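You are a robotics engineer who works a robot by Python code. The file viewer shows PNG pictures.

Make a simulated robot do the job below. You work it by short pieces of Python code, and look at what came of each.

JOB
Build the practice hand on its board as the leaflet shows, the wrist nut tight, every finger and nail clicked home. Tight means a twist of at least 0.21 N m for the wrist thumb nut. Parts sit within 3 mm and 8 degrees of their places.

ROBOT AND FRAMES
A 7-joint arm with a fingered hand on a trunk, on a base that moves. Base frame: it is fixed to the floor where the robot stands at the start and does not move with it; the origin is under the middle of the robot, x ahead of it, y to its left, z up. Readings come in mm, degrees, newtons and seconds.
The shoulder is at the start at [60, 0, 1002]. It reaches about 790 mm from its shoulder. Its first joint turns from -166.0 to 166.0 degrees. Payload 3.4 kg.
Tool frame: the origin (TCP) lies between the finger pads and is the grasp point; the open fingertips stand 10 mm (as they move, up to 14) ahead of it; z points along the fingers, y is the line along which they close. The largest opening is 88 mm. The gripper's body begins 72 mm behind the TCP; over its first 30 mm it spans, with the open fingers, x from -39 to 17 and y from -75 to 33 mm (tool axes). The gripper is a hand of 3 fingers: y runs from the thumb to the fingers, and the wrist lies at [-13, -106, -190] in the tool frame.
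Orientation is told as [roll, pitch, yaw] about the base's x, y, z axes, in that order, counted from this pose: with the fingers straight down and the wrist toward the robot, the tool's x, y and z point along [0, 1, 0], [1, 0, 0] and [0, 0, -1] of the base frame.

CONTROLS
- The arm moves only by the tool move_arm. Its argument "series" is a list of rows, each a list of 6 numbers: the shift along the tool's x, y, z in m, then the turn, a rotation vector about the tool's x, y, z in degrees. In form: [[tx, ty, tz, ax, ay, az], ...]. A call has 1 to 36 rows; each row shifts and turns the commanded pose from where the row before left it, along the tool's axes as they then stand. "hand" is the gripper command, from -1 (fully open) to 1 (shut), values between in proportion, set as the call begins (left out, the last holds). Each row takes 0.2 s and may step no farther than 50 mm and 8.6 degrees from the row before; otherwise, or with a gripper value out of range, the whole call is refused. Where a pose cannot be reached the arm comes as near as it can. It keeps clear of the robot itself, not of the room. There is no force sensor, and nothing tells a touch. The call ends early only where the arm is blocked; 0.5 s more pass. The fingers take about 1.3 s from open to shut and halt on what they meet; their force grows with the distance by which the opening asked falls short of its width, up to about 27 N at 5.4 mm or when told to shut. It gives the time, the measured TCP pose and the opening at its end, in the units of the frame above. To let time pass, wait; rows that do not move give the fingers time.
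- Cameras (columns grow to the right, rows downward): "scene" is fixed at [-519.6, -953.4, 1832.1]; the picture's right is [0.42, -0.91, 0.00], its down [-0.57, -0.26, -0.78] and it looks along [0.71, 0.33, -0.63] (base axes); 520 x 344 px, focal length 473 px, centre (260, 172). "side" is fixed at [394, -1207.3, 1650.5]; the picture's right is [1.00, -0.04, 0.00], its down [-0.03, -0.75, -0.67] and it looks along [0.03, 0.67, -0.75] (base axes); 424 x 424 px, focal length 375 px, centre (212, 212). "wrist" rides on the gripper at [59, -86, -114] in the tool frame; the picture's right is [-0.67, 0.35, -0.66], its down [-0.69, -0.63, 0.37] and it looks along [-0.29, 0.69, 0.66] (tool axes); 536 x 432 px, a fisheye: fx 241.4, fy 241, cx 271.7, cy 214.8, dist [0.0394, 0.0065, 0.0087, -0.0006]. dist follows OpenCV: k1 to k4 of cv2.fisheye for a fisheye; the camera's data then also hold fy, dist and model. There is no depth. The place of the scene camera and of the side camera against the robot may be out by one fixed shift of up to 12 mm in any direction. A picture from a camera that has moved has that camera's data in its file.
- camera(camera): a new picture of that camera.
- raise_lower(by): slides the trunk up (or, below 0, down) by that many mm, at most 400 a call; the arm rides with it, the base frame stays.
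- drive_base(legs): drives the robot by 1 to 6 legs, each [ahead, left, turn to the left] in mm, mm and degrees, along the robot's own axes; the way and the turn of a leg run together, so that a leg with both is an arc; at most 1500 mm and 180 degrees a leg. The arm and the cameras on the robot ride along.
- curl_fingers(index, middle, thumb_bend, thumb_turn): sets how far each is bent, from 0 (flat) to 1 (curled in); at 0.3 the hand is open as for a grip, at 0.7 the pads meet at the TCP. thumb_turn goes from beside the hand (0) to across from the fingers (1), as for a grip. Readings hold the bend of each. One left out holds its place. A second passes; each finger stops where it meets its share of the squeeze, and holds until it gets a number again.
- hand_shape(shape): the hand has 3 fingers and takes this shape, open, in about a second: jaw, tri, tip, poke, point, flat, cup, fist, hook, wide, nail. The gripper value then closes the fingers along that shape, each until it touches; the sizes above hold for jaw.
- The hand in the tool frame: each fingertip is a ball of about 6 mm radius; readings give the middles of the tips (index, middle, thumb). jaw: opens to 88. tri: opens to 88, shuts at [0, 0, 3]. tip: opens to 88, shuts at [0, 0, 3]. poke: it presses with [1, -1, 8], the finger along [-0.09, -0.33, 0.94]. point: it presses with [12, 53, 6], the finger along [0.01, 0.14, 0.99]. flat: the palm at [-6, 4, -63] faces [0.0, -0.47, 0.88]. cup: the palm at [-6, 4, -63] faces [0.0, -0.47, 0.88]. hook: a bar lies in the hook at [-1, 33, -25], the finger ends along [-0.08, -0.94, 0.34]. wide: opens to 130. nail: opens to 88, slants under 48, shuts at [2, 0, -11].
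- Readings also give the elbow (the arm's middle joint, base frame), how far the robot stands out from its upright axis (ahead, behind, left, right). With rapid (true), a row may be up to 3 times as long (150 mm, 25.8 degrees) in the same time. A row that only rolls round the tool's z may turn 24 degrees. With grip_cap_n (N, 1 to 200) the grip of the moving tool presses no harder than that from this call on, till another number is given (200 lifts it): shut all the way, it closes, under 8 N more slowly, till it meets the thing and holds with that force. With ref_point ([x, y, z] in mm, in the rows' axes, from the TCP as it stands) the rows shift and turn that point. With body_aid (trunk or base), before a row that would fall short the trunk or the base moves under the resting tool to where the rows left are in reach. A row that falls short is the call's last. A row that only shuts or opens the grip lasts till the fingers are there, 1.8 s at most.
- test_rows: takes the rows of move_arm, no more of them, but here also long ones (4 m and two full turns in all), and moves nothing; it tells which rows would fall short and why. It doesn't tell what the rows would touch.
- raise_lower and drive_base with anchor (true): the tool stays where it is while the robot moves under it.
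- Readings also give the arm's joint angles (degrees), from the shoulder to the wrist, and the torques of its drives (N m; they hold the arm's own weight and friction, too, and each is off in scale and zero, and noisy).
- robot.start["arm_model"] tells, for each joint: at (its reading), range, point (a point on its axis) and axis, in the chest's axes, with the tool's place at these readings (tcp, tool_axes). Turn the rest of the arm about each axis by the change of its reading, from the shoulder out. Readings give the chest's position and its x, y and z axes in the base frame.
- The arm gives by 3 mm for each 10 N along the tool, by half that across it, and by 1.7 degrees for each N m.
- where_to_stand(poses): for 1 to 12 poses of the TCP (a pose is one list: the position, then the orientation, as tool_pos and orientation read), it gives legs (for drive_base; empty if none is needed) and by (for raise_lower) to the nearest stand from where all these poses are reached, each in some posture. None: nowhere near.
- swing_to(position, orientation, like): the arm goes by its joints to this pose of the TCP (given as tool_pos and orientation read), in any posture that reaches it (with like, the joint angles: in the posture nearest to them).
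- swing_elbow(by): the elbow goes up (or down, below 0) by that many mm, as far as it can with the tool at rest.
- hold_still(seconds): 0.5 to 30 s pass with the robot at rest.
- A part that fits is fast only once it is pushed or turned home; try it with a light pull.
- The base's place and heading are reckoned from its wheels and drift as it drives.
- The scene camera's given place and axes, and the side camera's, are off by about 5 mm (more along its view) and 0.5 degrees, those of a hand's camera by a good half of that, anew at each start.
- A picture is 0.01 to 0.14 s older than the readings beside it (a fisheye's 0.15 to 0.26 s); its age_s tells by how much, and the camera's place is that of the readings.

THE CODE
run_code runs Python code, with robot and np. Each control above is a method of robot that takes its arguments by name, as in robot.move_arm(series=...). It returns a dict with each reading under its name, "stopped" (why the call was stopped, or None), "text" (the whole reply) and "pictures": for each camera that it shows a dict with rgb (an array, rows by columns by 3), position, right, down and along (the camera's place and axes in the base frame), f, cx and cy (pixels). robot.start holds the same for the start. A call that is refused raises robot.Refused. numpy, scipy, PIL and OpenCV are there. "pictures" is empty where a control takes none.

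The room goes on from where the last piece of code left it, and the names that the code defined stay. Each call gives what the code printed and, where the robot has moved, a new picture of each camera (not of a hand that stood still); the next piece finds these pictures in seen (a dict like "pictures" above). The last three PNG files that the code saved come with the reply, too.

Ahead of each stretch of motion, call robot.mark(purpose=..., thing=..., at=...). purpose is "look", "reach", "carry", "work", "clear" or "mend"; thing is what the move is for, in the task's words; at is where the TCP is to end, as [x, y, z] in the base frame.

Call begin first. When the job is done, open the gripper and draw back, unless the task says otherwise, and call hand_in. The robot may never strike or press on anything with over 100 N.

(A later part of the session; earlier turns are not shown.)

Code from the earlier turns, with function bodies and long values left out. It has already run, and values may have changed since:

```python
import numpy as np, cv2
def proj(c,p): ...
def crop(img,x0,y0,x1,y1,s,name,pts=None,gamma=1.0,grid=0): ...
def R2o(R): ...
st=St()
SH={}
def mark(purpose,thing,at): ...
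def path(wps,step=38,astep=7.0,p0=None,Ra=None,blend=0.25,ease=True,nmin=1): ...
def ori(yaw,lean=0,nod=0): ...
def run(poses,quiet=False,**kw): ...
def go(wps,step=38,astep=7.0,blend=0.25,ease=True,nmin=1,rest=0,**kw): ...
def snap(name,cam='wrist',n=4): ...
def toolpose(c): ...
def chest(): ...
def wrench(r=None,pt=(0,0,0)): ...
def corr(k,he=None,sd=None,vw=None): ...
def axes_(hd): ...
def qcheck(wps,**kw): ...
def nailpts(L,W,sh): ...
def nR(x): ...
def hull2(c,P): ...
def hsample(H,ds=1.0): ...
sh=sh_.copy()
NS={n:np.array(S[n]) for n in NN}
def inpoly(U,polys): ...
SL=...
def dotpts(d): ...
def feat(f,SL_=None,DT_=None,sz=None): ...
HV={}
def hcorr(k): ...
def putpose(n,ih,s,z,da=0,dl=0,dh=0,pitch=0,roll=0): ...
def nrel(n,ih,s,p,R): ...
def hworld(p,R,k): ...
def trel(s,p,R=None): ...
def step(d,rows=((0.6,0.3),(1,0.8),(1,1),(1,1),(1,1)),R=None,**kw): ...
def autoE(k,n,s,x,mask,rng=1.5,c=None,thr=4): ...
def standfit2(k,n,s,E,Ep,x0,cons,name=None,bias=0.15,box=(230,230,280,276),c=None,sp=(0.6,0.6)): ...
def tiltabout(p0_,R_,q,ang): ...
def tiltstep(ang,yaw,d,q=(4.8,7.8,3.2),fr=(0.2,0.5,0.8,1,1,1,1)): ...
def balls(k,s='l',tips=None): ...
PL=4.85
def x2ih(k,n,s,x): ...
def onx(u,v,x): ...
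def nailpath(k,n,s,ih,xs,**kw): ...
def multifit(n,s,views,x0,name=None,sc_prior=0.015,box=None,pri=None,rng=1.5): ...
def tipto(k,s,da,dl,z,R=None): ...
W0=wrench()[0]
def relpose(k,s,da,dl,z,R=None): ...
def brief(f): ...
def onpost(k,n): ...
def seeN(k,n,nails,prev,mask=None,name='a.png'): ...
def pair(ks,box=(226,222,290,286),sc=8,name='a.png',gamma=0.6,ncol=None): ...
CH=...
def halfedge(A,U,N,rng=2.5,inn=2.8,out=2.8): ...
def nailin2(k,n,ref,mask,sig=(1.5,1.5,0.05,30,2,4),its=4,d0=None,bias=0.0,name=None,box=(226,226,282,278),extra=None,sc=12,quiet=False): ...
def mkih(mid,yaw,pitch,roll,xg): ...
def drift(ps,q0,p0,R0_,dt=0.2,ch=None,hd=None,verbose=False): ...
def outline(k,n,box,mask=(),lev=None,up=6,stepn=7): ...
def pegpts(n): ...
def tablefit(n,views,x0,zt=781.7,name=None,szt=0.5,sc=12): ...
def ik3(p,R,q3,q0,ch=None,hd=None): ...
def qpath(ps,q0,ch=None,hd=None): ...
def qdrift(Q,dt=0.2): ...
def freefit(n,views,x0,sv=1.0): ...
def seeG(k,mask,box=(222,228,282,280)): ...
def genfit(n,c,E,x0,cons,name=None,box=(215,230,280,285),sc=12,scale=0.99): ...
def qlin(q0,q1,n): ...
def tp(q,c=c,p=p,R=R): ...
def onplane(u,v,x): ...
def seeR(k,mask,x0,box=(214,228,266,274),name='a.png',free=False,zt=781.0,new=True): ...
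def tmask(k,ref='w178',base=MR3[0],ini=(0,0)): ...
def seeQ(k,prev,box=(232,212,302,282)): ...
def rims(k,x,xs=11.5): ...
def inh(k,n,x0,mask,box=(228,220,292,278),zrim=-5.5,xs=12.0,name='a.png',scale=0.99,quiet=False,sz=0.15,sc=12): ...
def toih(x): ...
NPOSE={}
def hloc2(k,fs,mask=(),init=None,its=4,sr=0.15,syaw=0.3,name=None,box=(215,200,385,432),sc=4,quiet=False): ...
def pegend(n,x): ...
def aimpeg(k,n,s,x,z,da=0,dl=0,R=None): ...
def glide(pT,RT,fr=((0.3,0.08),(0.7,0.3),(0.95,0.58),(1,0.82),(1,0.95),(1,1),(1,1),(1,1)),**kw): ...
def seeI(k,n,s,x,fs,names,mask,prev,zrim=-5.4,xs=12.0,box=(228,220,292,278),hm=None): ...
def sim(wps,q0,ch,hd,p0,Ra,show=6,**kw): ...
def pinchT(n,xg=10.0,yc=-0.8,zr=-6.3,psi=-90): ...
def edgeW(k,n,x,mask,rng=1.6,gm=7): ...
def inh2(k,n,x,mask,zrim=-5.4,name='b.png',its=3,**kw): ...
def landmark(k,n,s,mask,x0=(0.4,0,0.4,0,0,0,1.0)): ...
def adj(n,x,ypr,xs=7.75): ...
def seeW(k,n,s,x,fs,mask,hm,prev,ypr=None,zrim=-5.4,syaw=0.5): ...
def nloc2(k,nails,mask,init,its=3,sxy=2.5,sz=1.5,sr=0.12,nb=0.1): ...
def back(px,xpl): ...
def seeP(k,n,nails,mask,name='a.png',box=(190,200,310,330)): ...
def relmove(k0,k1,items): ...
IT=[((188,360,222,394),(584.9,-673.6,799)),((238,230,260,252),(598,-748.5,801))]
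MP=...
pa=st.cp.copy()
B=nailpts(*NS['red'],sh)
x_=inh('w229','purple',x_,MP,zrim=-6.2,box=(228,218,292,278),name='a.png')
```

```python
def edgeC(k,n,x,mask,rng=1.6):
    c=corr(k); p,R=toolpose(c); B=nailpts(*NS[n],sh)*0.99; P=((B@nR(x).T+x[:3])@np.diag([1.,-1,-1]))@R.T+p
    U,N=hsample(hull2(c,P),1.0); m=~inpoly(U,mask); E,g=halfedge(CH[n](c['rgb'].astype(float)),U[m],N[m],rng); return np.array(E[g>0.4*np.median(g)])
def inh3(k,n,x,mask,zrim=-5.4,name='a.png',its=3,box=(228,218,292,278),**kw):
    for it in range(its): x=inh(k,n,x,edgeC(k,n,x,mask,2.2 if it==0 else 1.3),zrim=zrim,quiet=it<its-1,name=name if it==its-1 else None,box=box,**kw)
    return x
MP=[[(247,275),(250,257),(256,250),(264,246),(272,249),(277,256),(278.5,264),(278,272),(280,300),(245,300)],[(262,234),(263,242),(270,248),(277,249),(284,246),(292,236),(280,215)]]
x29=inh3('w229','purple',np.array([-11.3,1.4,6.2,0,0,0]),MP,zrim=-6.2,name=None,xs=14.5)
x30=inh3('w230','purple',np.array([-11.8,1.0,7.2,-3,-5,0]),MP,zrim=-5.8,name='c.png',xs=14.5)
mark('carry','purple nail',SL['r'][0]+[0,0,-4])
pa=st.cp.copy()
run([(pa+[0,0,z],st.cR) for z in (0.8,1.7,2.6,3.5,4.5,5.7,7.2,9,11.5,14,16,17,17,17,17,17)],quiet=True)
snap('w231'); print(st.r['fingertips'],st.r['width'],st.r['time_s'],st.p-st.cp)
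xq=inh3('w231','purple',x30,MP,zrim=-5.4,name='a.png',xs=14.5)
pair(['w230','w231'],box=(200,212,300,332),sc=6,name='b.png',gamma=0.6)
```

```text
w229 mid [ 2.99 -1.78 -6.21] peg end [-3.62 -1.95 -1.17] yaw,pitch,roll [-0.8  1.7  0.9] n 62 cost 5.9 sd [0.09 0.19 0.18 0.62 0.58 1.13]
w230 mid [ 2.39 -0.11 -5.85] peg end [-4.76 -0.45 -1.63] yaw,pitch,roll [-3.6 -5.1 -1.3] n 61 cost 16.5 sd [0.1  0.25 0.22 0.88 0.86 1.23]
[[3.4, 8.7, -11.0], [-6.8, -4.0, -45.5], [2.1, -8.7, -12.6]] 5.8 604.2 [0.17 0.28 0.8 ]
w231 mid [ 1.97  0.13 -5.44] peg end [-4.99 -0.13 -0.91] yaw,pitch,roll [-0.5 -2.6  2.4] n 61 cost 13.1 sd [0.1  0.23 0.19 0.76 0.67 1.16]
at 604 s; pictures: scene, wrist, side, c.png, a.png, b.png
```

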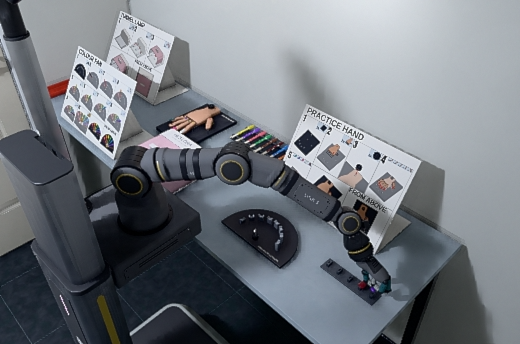

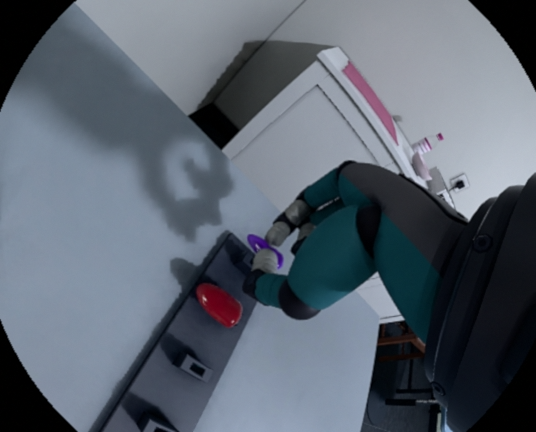

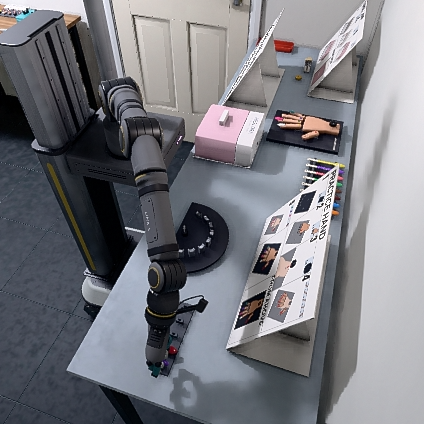

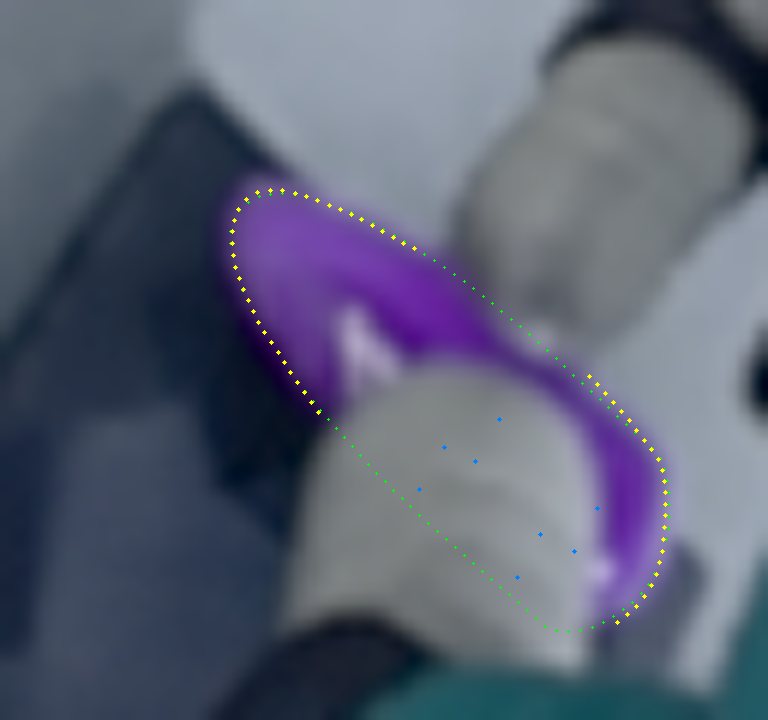

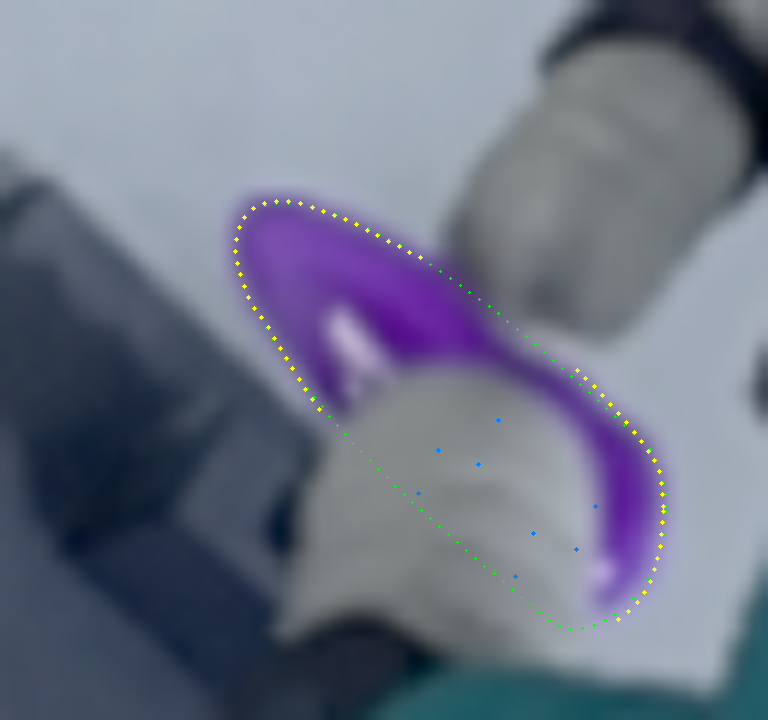

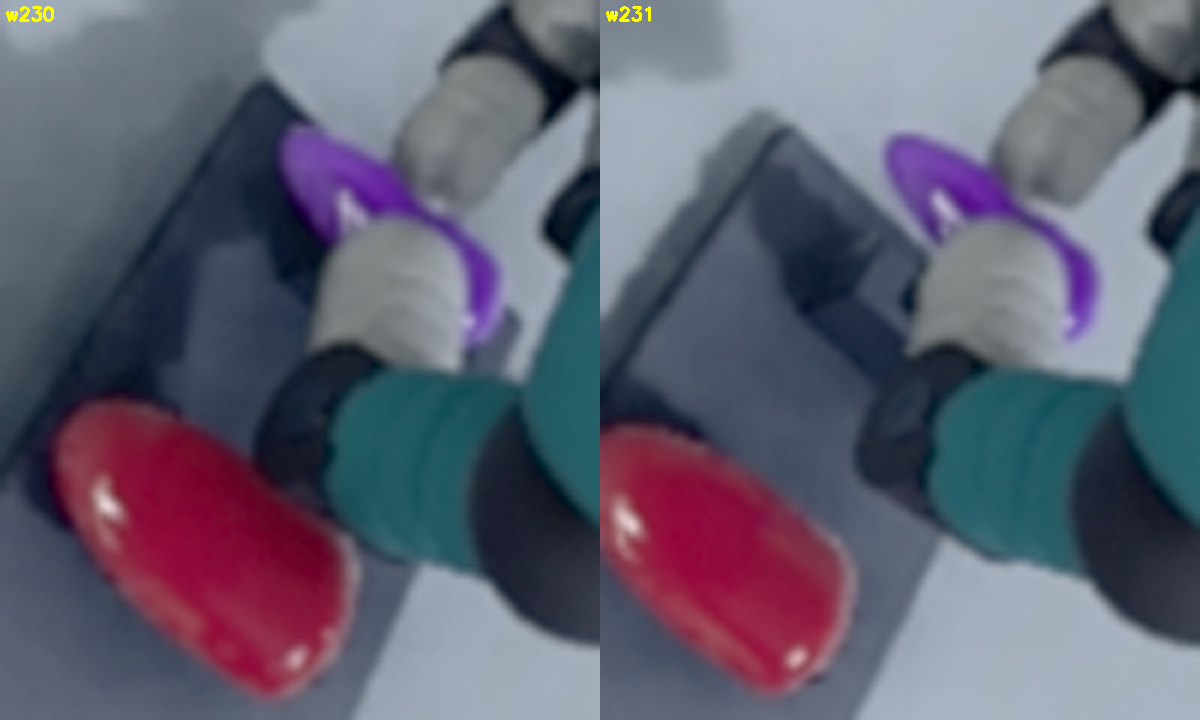

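```python
xqa=adj('purple',xq,[-0.5,-3,3.0]); pH,RH=putpose('purple',toih(xqa),'r',20); print(pH,R2o(RH))
wc=[(st.cp+[3,16,22],st.cR),(np.array([596,-660,850.]),ori(-86)),(np.array([615,-520,856.]),ori(-72)),(np.array([668,-250,862.]),ori(-22)),(np.array([715,0,872.]),ori(38)),(np.array([712,150,866.]),ori(66)),(pH+[3,-14,12],RH),(pH,RH)]
print(qcheck(wc,step=24,astep=5))
ch,hd=chest(); ps,Q=sim(wc,st.q,ch,hd,st.cp,st.cR,show=4,step=24,astep=5); print(len(ps),len(path(wc[:5],step=24,astep=4.8)))
pF,RF=putpose('purple',toih(xqa),'r',0.0)
print(qcheck([(pF,RF)],q=Q[-1],ch=ch,hd=hd,p0=pH,Ra=RH))
```

```text
[685.93 258.31 832.58] [ 2.97 -3.03 78.66]
("min clearance 42 ('cam', 'lamp') at [686.0, 258.0, 833.0] | end 42 ('cam', 'lamp') ik err 0.0 q [ -47.   68.  -16.   55. -114.  -41.  102.] elbow [ 452.  -18. 1150.]", array([ -46.51,   68.04,  -15.57,   55.32, -114.47,  -41.25,  101.71]))
1 [ 589. -746.  818.] [  0.   0. -91.] [ 50.  70. -13.  53. -22.  30.  57.] 0.0
5 [ 596. -664.  848.] [  0.   0. -86.] [ 37.  52. -19.  83. -26.  20.  64.] 0.0
9 [ 608. -570.  854.] [  0.   0. -77.] [ 19.  42. -29. 104. -30.  10.  70.] 0.0
13 [ 623. -477.  857.] [  0.   0. -64.] [ -2.  36. -39. 119. -33.   1.  72.] 0.0
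17 [ 642. -385.  859.] [  0.   0. -47.] [-21.  33. -46. 129. -33.  -6.  68.] 0.0
21 [ 660. -292.  861.] [  0.   0. -30.] [-36.  31. -48. 133. -33. -10.  64.] 0.0
25 [ 677. -204.  864.] [  0.   0. -11.] [-42.  28. -43. 132. -39. -12.  60.] 0.0
29 [ 692. -122.  867.] [0. 0. 9.] [-37.  27. -31. 127. -53. -13.  61.] 0.0
33 [707. -40. 870.] [ 0.  0. 28.] [-32.  30. -19. 116. -80. -15.  76.] 0.0
37 [714.  50. 870.] [ 0.  0. 47.] [ -38.   38.  -18.  103. -100.  -23.   88.] 0.0
41 [711. 144. 865.] [ 0. -0. 65.] [ -43.   49.  -18.   84. -110.  -33.   95.] 0.0
45 [692. 234. 845.] [ 3. -3. 77.] [ -45.   63.  -16.   63. -114.  -40.   99.] 0.0
47 [686. 258. 833.] [ 3. -3. 79.] [ -47.   68.  -16.   55. -114.  -41.  102.] 0.0
max step [5.4 5.3 3.9 8.7 7.7 3.1 4.9]
47 36
("min clearance 25 ('cam', 'lamp') at [686.0, 258.0, 813.0] | end 25 ('cam', 'lamp') ik err 0.0 q [ -46.   71.  -15.   54. -114.  -40.  100.] elbow [ 456.  -18. 1137.]", array([ -45.91,   70.95,  -14.69,   53.65, -113.63,  -40.11,  100.32]))
at 604 s; pictures: none, as the robot has not moved
```

```python
go(wc[:5],step=24,astep=4.8,quiet=True)
snap('w232'); print(st.r['fingertips'],st.r['width'],st.r['time_s'],st.q,st.p-st.cp,st.r['stopped'])
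xq=inh3('w232','purple',xq,MP,zrim=-5.4,name='a.png',xs=14.5)
pair(['w231','w232'],box=(222,202,312,292),sc=7,name='b.png',gamma=0.6)
```

```text
[[3.4, 8.7, -11.0], [-6.8, -4.0, -45.5], [2.1, -8.7, -12.6]] 5.7 612.2 [-36.9  33.6 -21.8 110.  -91.2 -20.8  83.6] [-2.64  1.52  2.75] None
w232 mid [ 2.03  0.48 -5.43] peg end [-5.13  0.21 -1.21] yaw,pitch,roll [-0.9 -5.2  1.9] n 61 cost 6.0 sd [0.1  0.21 0.19 0.72 0.71 1.18]
at 612 s; pictures: scene, wrist, side, a.png, b.png
```

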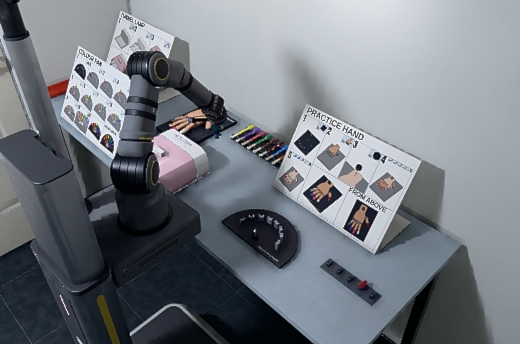

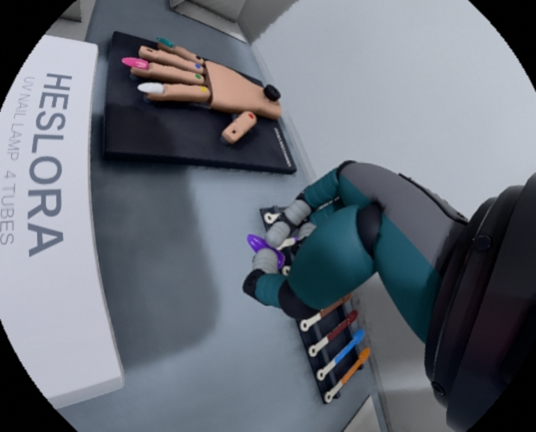

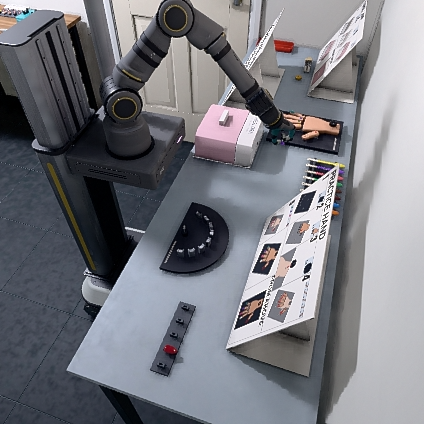

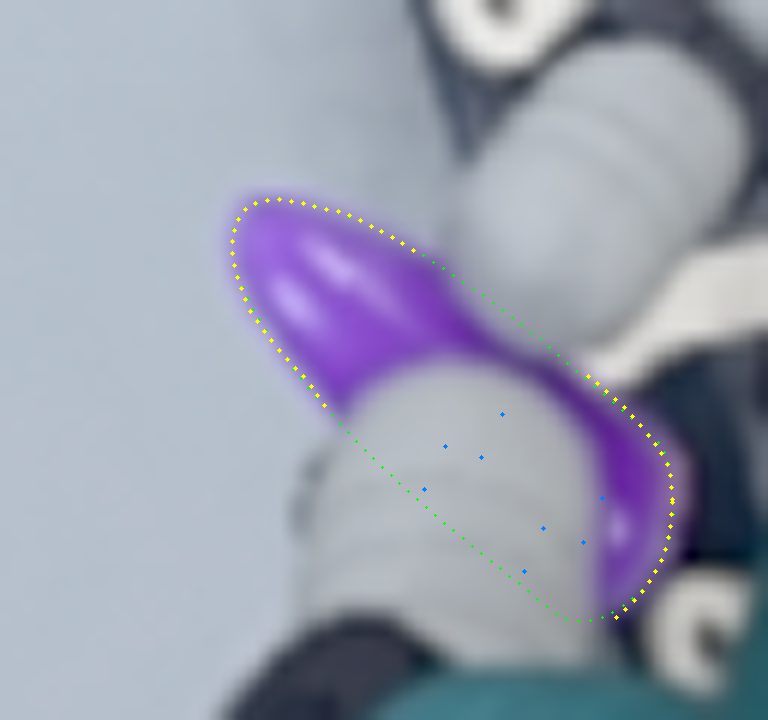

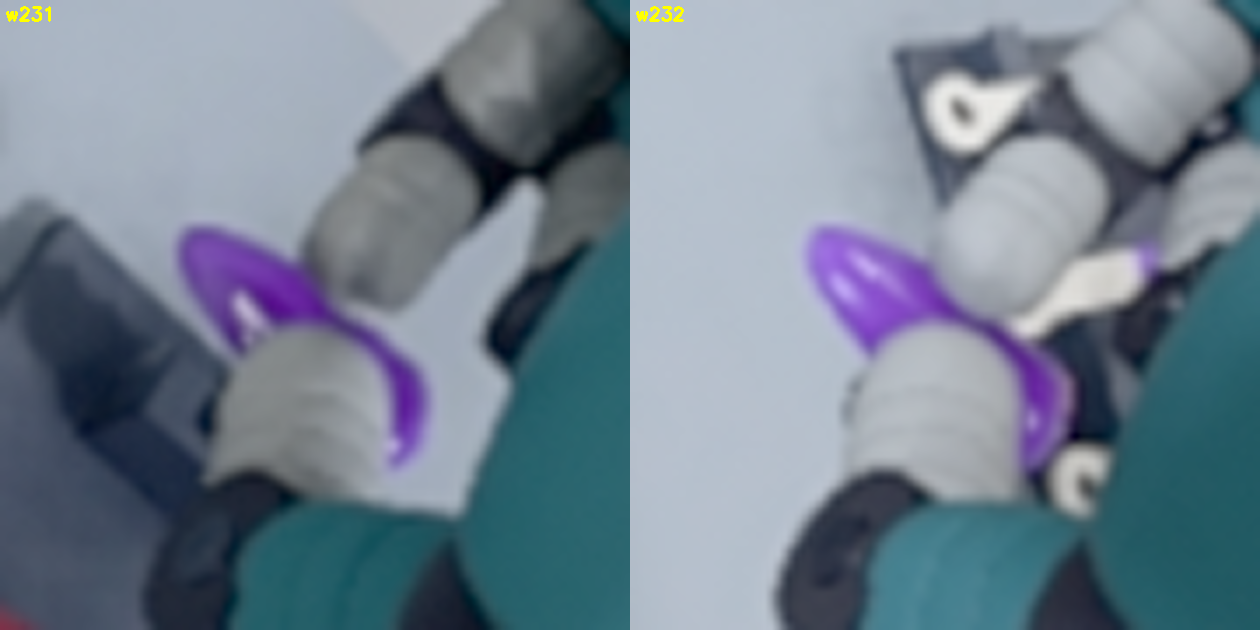

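```python
xqa=adj('purple',xq,[-0.5,-5,2.5]); pH,RH=putpose('purple',toih(xqa),'r',19); pH=pH+[1,-0.8,-1.5]; print(pH,R2o(RH))
go([wc[5],(pH+[3,-14,14],RH),(pH,RH)],step=24,astep=4.8,quiet=True,rest=2)
snap('w233'); print(st.r['fingertips'],st.r['width'],st.r['time_s'],st.q,st.p-st.cp,st.r['stopped'])
HV['w233']=HV['w213'].copy(); c=hcorr('w233'); pts=np.vstack([proj(c,feat(f)[0]) for f in ('st','sr','di','dm','dt','dr')]+[hsample(hull2(c,NPOSE['m'][1]),2)[0]])
crop(SH['w233']['rgb']*1.0,170,170,410,432,4,'a.png',gamma=0.7,grid=20,pts=pts)
```

```text
[686.72 257.2  829.95] [ 4.98 -2.54 78.66]
[[3.0, 7.3, -11.3], [-7.0, -1.8, -47.4], [2.1, -8.7, -12.6]] 4.2 615.4 [ -46.4   69.4  -17.6   53.2 -113.   -44.6  102.8] [-0.74 -0.31  1.5 ] None
at 615 s; pictures: scene, wrist, side, a.png
```

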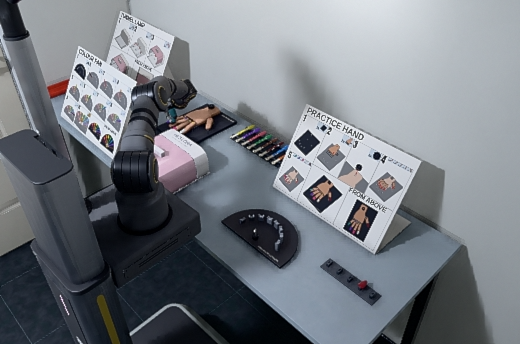

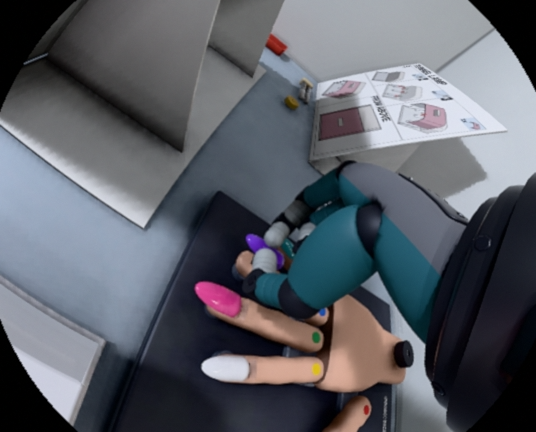

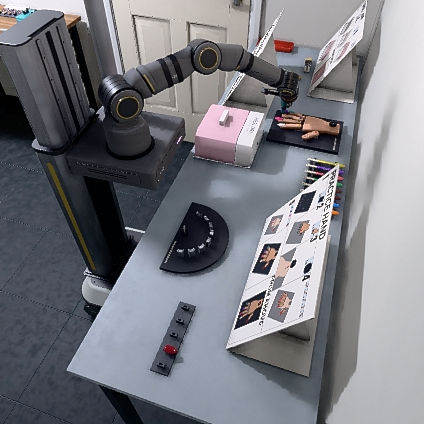

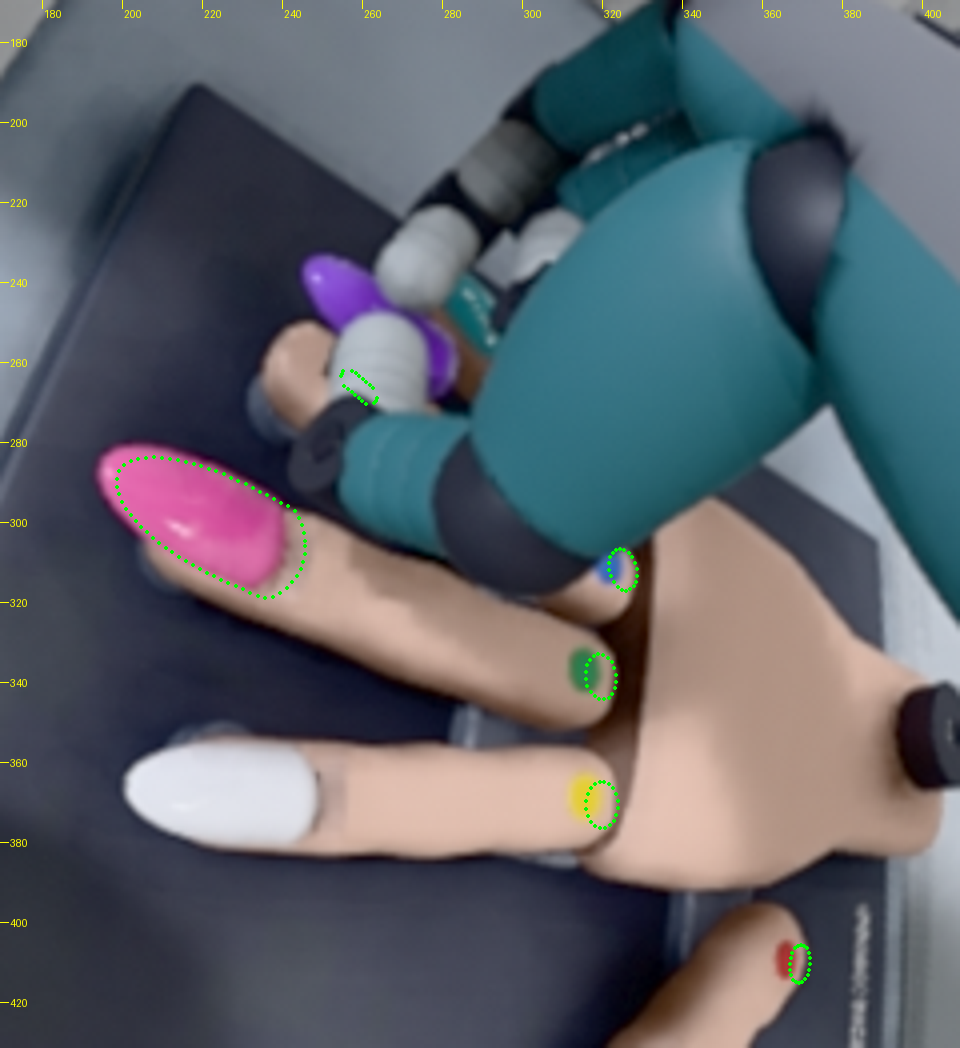

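```python
k='w233'
HR=[[(250,270),(251,258),(256,250),(262,246),(275,246),(300,240),(330,170),(420,200),(420,300),(372,276),(345,294),(325,308),(318,310),(314,317),(306,320),(296,320),(280,314),(256,304),(240,292),(240,280),(245,273)]]
p,R=hloc2(k,['dm','di','dt'],mask=HR,init=HV['w213']+[3,0,0,0,0,0],its=3,quiet=True)
for fs in (['dm','di','dt'],['nm','dm','di','dt'],['nm','dm','di','dt','dr']):
    p,R=hloc2(k,fs,mask=HR,init=HV[k],syaw=0.5,name='c.png',box=(180,200,385,432)); print(trel('r',p))
xq=inh3(k,'purple',xq,MP,zrim=-5.4,name='a.png',xs=14.5)
print('PEG END',trel('r',p+R@pegend('purple',xq)),'nail',nrel('purple',toih(xq),'r',p,R))
crop(SH[k]['rgb']*1.0,228,226,292,290,14,'b.png',gamma=0.6,grid=5,pts=proj(hcorr(k),feat('sr')[0]))
```

```text
hloc w233 [-0.03 -0.75  0.76  0.09  0.06 -0.06] rms 0.4 sd [0.49 0.29 0.54 0.15 0.14 0.14] tool [685.33 255.72 832.22] [ 4.95 -2.79 78.77] [20, 20, 20]
[-5.12 -2.49 14.16]
hloc w233 [ 0.5  -0.47  0.23  0.01 -0.01 -0.17] rms 0.48 sd [0.16 0.1  0.25 0.12 0.11 0.06] tool [685.85 256.   831.7 ] [ 4.87 -2.73 78.66] [64, 20, 20, 20]
[-4.66 -2.1  13.63]
hloc w233 [ 0.5  -0.47  0.22 -0.   -0.01 -0.17] rms 0.46 sd [0.15 0.1  0.24 0.1  0.11 0.05] tool [685.86 256.   831.69] [ 4.87 -2.71 78.66] [64, 20, 20, 20, 11]
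[-4.66 -2.1  13.62]
w233 mid [ 2.68 -0.09 -5.43] peg end [-4.56 -0.25 -1.34] yaw,pitch,roll [-2.  -6.3 -1.2] n 62 cost 20.0 sd [0.1  0.27 0.23 0.94 0.89 1.18]
PEG END [-0.   -2.35 14.56] nail [-0.12 -2.66 19.4  -1.54 -1.32 -3.75]
at 615 s; pictures: c.png, a.png, b.png
```

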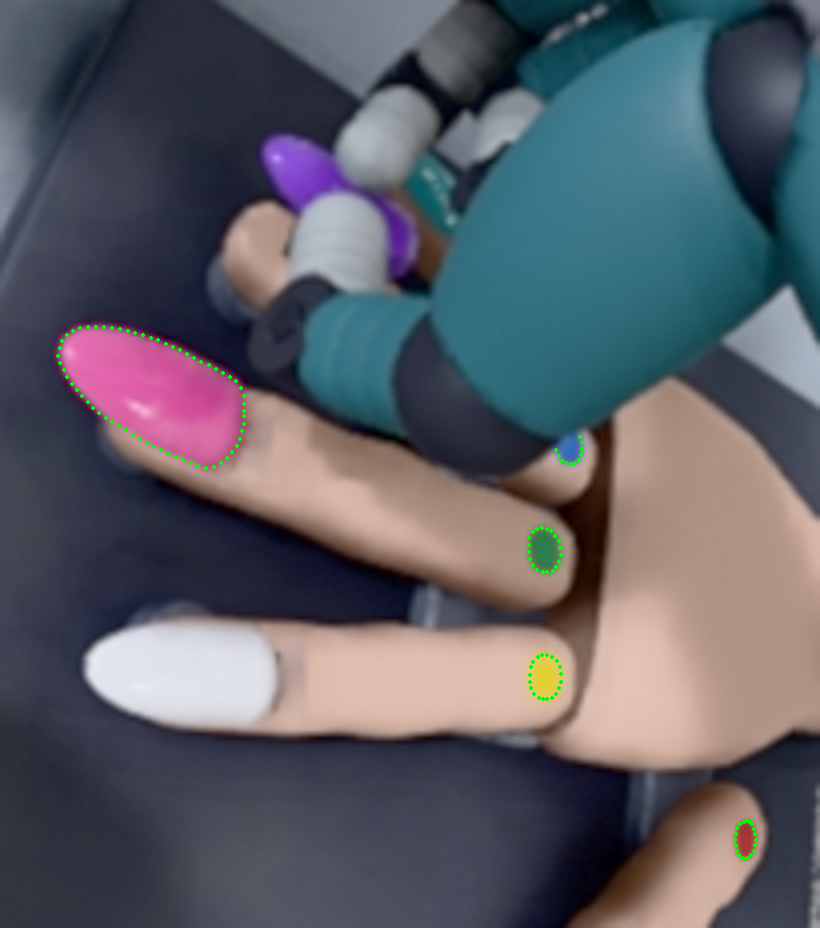

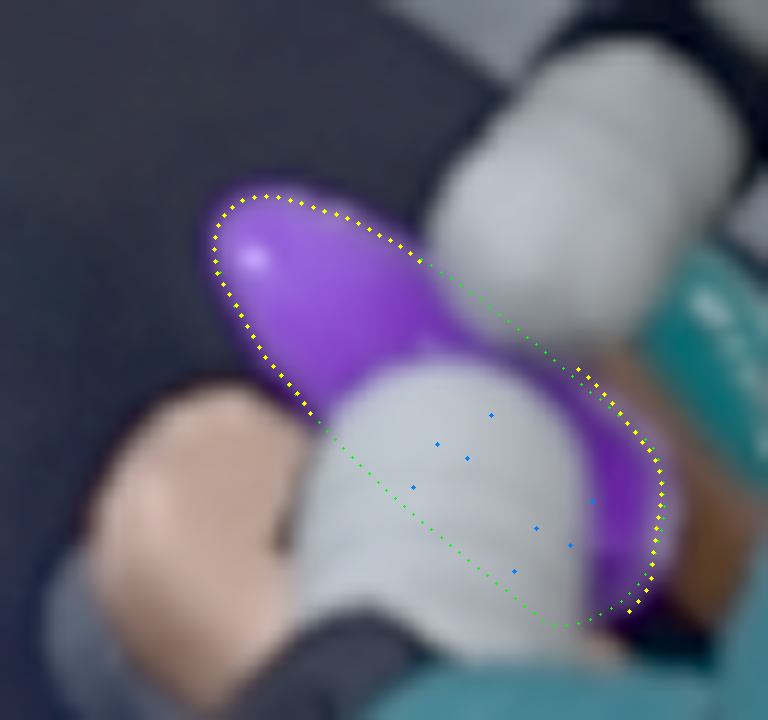

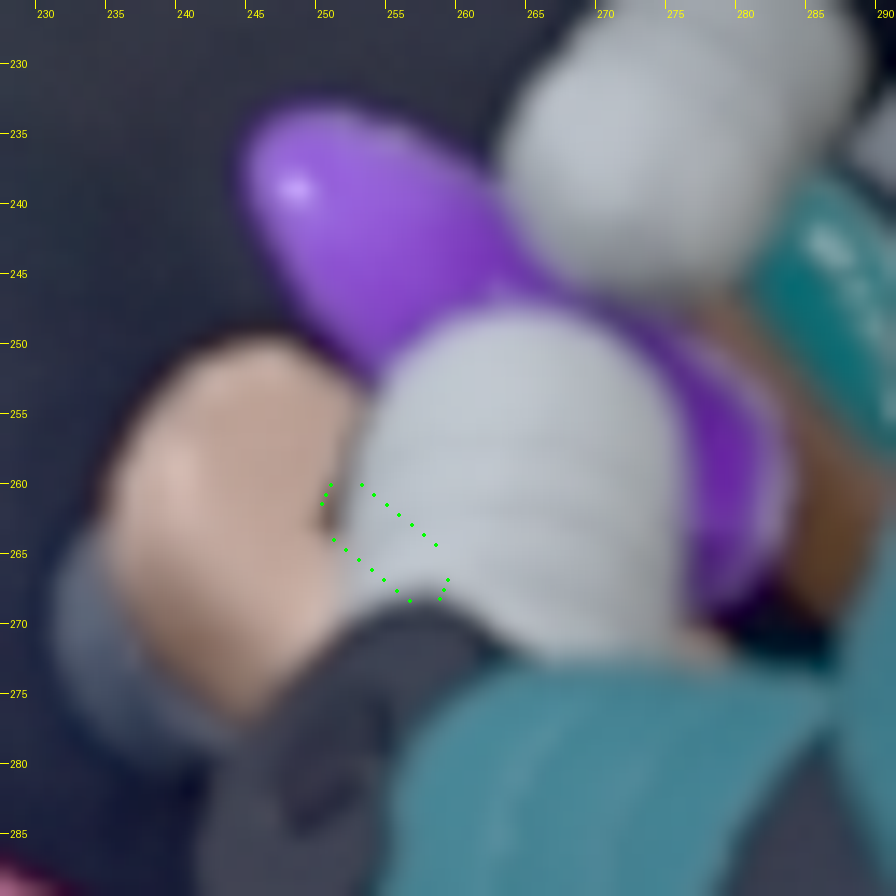

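```python
for kk,x0,z in (('w229',x29,-6.2),('w231',xq,-5.4),('w232',xq,-5.4),('w233',xq,-5.4)):
    x2=inh2(kk,'purple',x0,MP,zrim=z,name='a.png' if kk=='w233' else ('b.png' if kk=='w229' else None),xs=14.5,box=(228,218,292,278),scale=1.0)
print('PEG END',trel('r',p+R@pegend('purple',x2)))
crop(SH['w233']['rgb']*1.0,240,228,290,275,18,'c.png',gamma=0.5,grid=5)
```

```text
w229 mid [ 3.03 -1.14 -6.21] peg end [-3.71 -2.68 -1.6 ] yaw,pitch,roll [-2.3 -0.6 15.3] n 61 cost 70.3 sd [0.11 0.25 0.23 0.88 0.85 1.12]
w231 mid [ 2.04 -0.2  -5.4 ] peg end [-4.69  0.73 -0.61] yaw,pitch,roll [ -0.2   0.3 -11.4] n 60 cost 37.2 sd [0.1  0.22 0.19 0.66 0.66 2.45]
w232 mid [ 1.62  0.81 -5.42] peg end [-5.85  0.11 -1.86] yaw,pitch,roll [ -3.9 -10.3   2.3] n 61 cost 37.4 sd [0.13 0.33 0.32 1.28 1.31 1.2 ]
w233 mid [ 2.23 -0.23 -5.34] peg end [-5.32 -0.87 -1.92] yaw,pitch,roll [-10.  -11.   -7.9] n 64 cost 51.1 sd [0.2  0.43 0.4  1.76 1.7  1.68]
PEG END [ 0.8  -3.   15.04]
at 615 s; pictures: b.png, a.png, c.png
```

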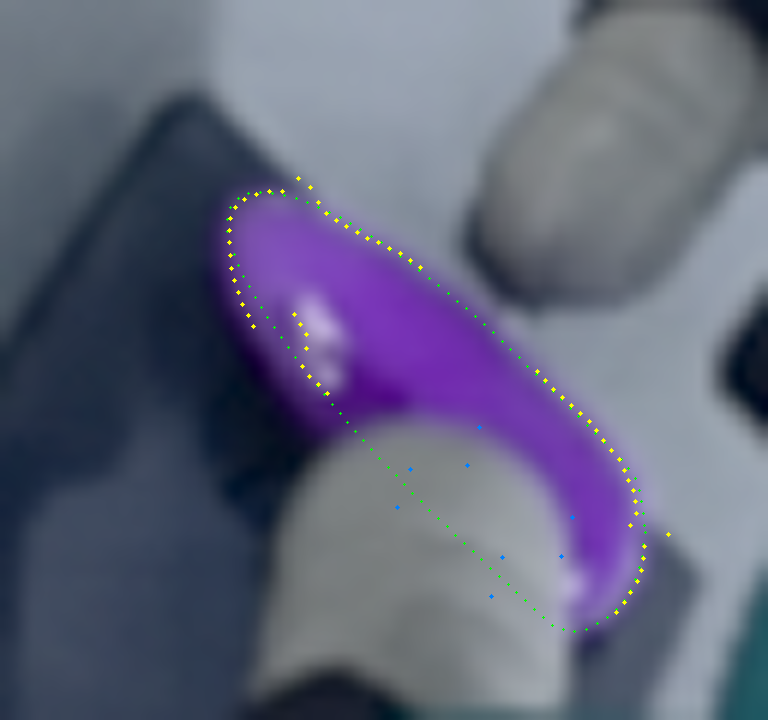

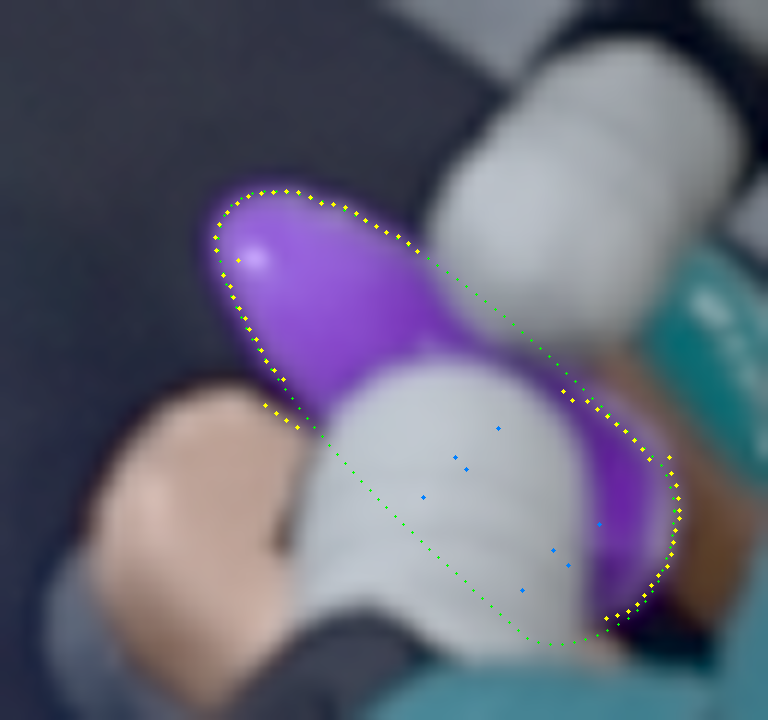

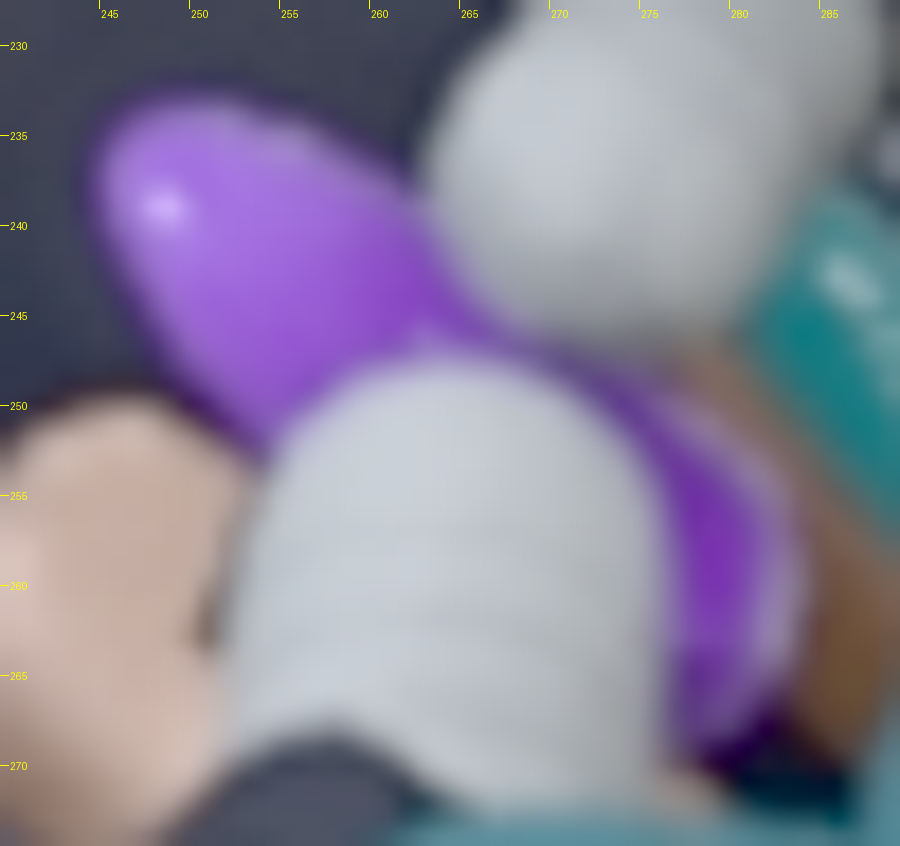

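```python
ar,lr=axes_(SL['r'][1]); YP=[-1.2,-7.0,1.0]
xa=adj('purple',xq,YP); print(pegend('purple',xq),pegend('purple',xa))
pP,RP=putpose('purple',toih(xa),'r',PL+2.6,da=0.1,dl=-0.1,roll=-0.7); pc,Rc=hworld(pP,RP,'w233'); print(pc-st.cp,R2o(Rc),qcheck([(pc-[0,0,8],Rc)]))
def seeC(k,n,s,x,fs,mask,hm,prev,ypr=None,zrim=-5.4,syaw=0.5,xs=14.5,box=(180,200,385,432),ibox=(228,218,292,278)):
    snap(k); print(st.r['fingertips'],st.r['width'],'read-cmd',np.round(st.p-st.cp,1),'F',np.round(wrench()[0]-W0,1),'t',st.r['time_s'])
    x=inh3(k,n,x,mask,zrim=zrim,name='a.png',xs=xs,box=ibox)
    p,R=hloc2(k,fs,mask=hm,init=HV[prev],name='c.png',box=box,syaw=syaw)
    print('PEG END',trel(s,p+R@pegend(n,x)),'nail',nrel(n,toih(x),s,p,R),'located-cmd',(p-st.cp).round(1))
    if ypr is not None: print('PEG END (assumed pose)',trel(s,p+R@pegend(n,adj(n,x,ypr))))
    pair([prev,k],box=(222,212,312,302),sc=7,name='b.png',gamma=0.6); return x
glide(pc,Rc,fr=((0.35,0.14),(0.75,0.42),(1,0.72),(1,0.92),(1,1),(1,1),(1,1)))
FR=['nm','dm','di','dt','dr']
xq=seeC('w234','purple','r',xq,FR,MP,HR,'w233',ypr=YP)
```

```text
[-4.56 -0.25 -1.34] [-4.62 -0.43 -1.35]
[  0.5    2.36 -11.79] [ 7.07 -1.68 79.35] ("min clearance 29 ('cam', 'lamp') at [687.0, 260.0, 810.0] | end 29 ('cam', 'lamp') ik err 0.0 q [ -45.   77.  -18.   44. -114.  -48.  107.] elbow [ 461.  -18. 1111.]", array([ -45.01,   76.61,  -18.39,   43.54, -114.31,  -48.03,  107.26]))
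[[3.0, 7.3, -11.3], [-6.6, -2.5, -47.0], [2.9, -8.7, -10.9]] 3.7 read-cmd [-0.8  1.1  2.1] F [ 0.5  0.  -0.5] t 617.1
w234 mid [ 2.66 -0.   -5.42] peg end [-4.66 -0.33 -1.5 ] yaw,pitch,roll [-2.9 -7.6 -0.5] n 60 cost 17.0 sd [0.1  0.27 0.24 0.99 0.94 1.16]
hloc w234 [-0.33  0.1  -0.92  0.01  0.08 -0.19] rms 0.58 sd [0.14 0.09 0.21 0.1  0.1  0.05] tool [686.46 259.82 819.45] [ 7.12 -1.69 79.12] [66, 20, 20, 20, 20]
PEG END [-0.04  1.48  2.29] nail [-0.07  1.33  7.14 -1.93 -0.36 -1.83] located-cmd [-0.8  0.3  1.3]
PEG END (assumed pose) [-0.09  1.37  2.29]
at 617 s; pictures: scene, wrist, side, a.png, c.png, b.png
```

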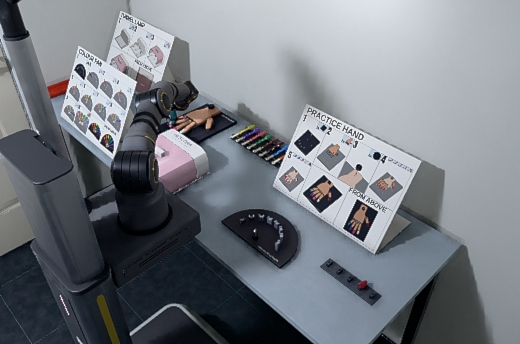

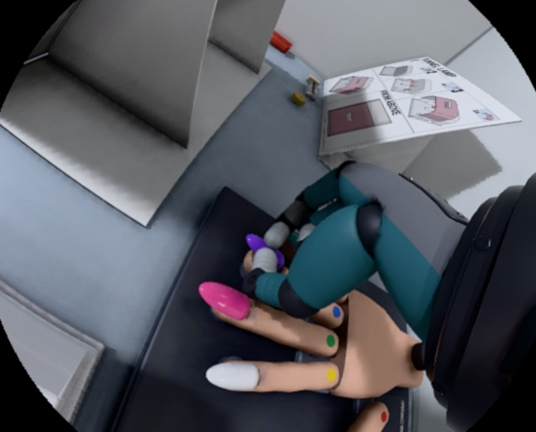

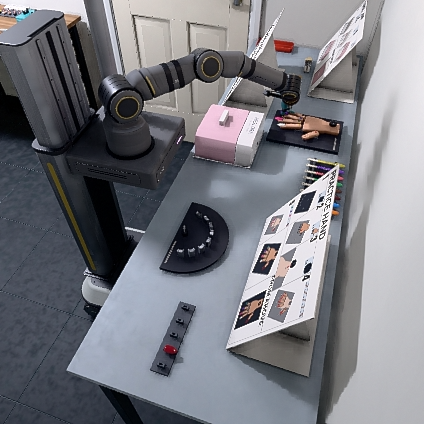

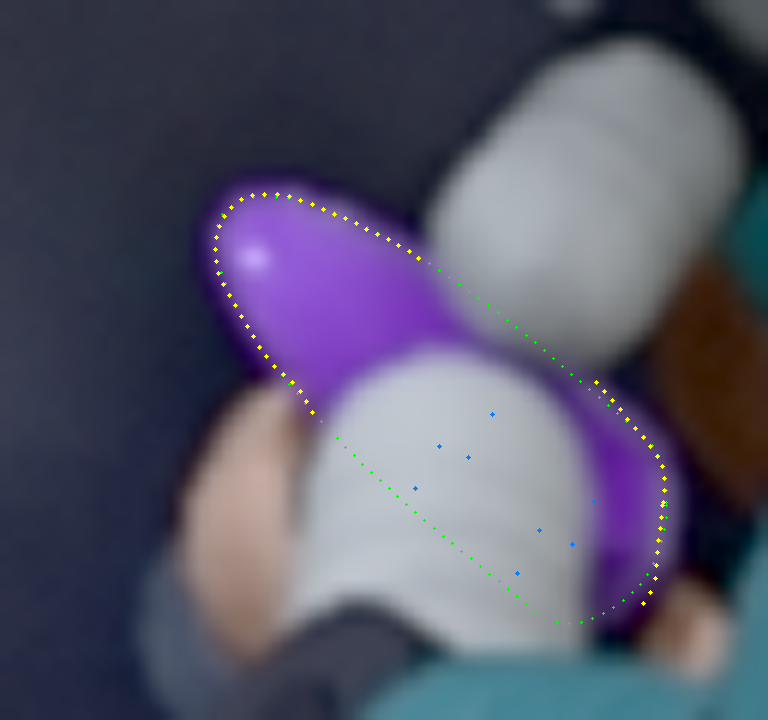

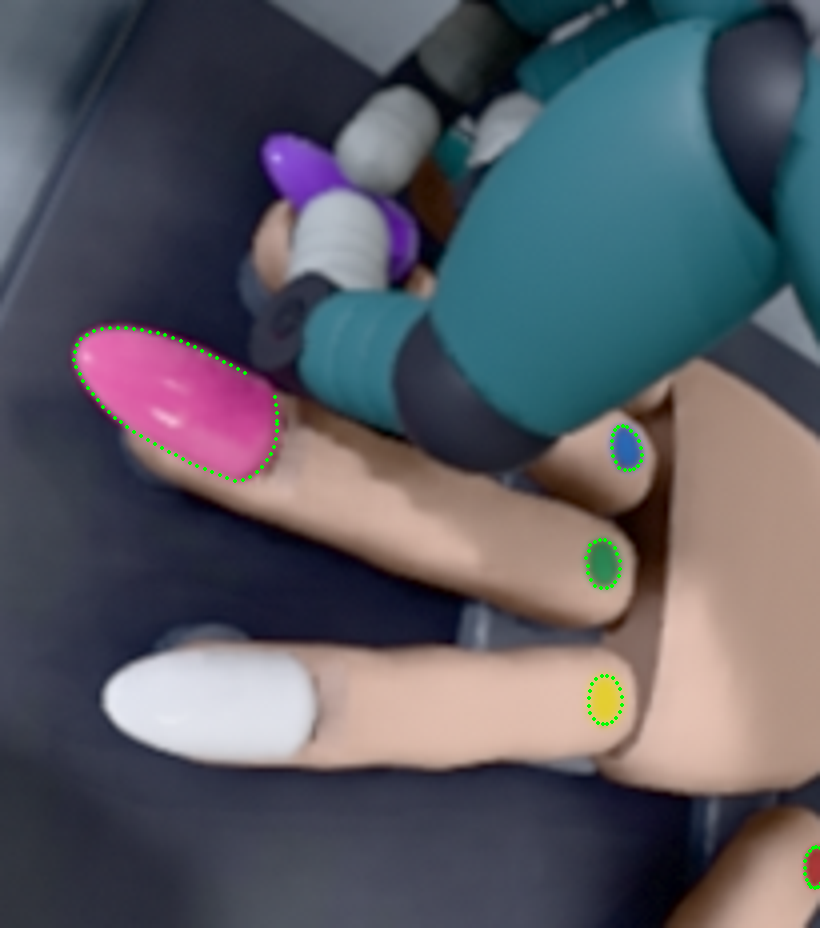

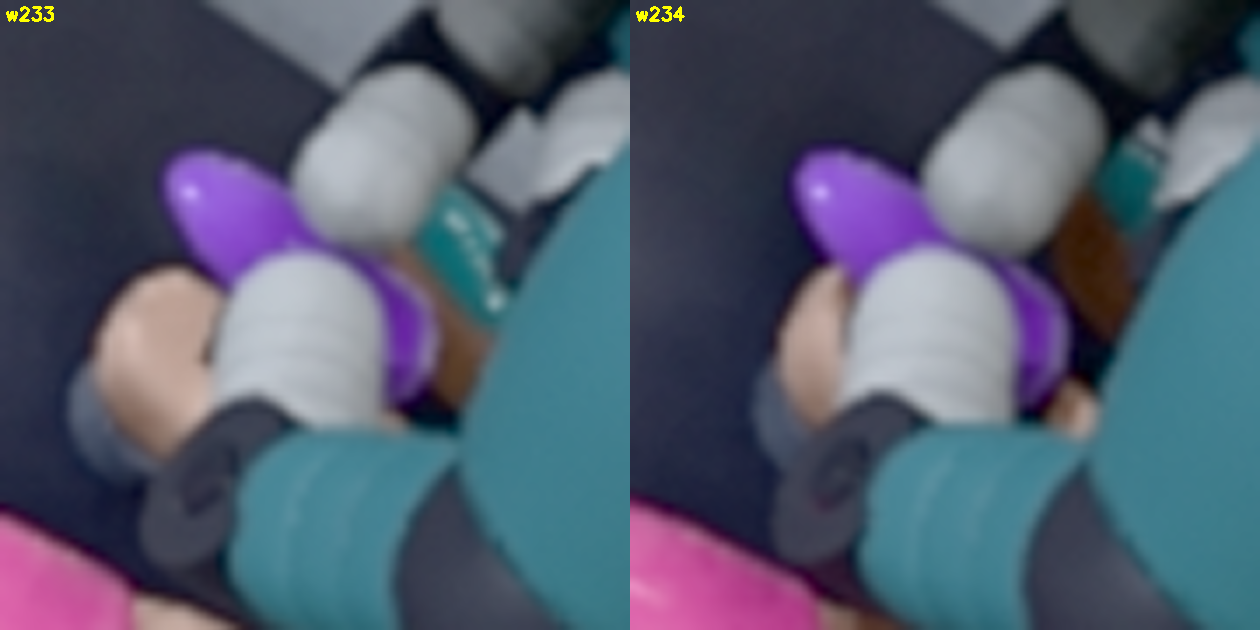

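```python
step(0.1*ar-1.6*lr+[0,0,-1.5],rows=((0.7,0.3),(1,0.75),(1,1),(1,1)))
xq=seeC('w235','purple','r',xq,FR[:3]+['dr'],MP,HR,'w234',ypr=YP)
```

```text
[[3.0, 7.3, -11.3], [-6.4, -3.2, -48.5], [1.9, -9.1, -10.4]] 3.7 read-cmd [-0.5  0.5  0.5] F [-0.5  0.3  0. ] t 618.1
w235 mid [ 2.79 -0.05 -5.41] peg end [-4.49 -0.03 -1.38] yaw,pitch,roll [-0.3 -6.7 -0.7] n 60 cost 9.1 sd [0.1  0.23 0.21 0.8  0.8  1.2 ]
hloc w235 [-0.04  0.66  0.6   0.07  0.05 -0.11] rms 0.53 sd [0.14 0.09 0.24 0.13 0.13 0.07] tool [686.23 258.86 818.33] [ 7.22 -1.71 79.17] [62, 20, 20, 20]
PEG END [-0.26  0.8   1.07] nail [-0.21  0.6   5.92  0.68  0.51 -2.34] located-cmd [-0.8  0.9  1.7]
PEG END (assumed pose) [-0.23  0.65  1.07]
at 618 s; pictures: scene, wrist, side, a.png, c.png, b.png
```

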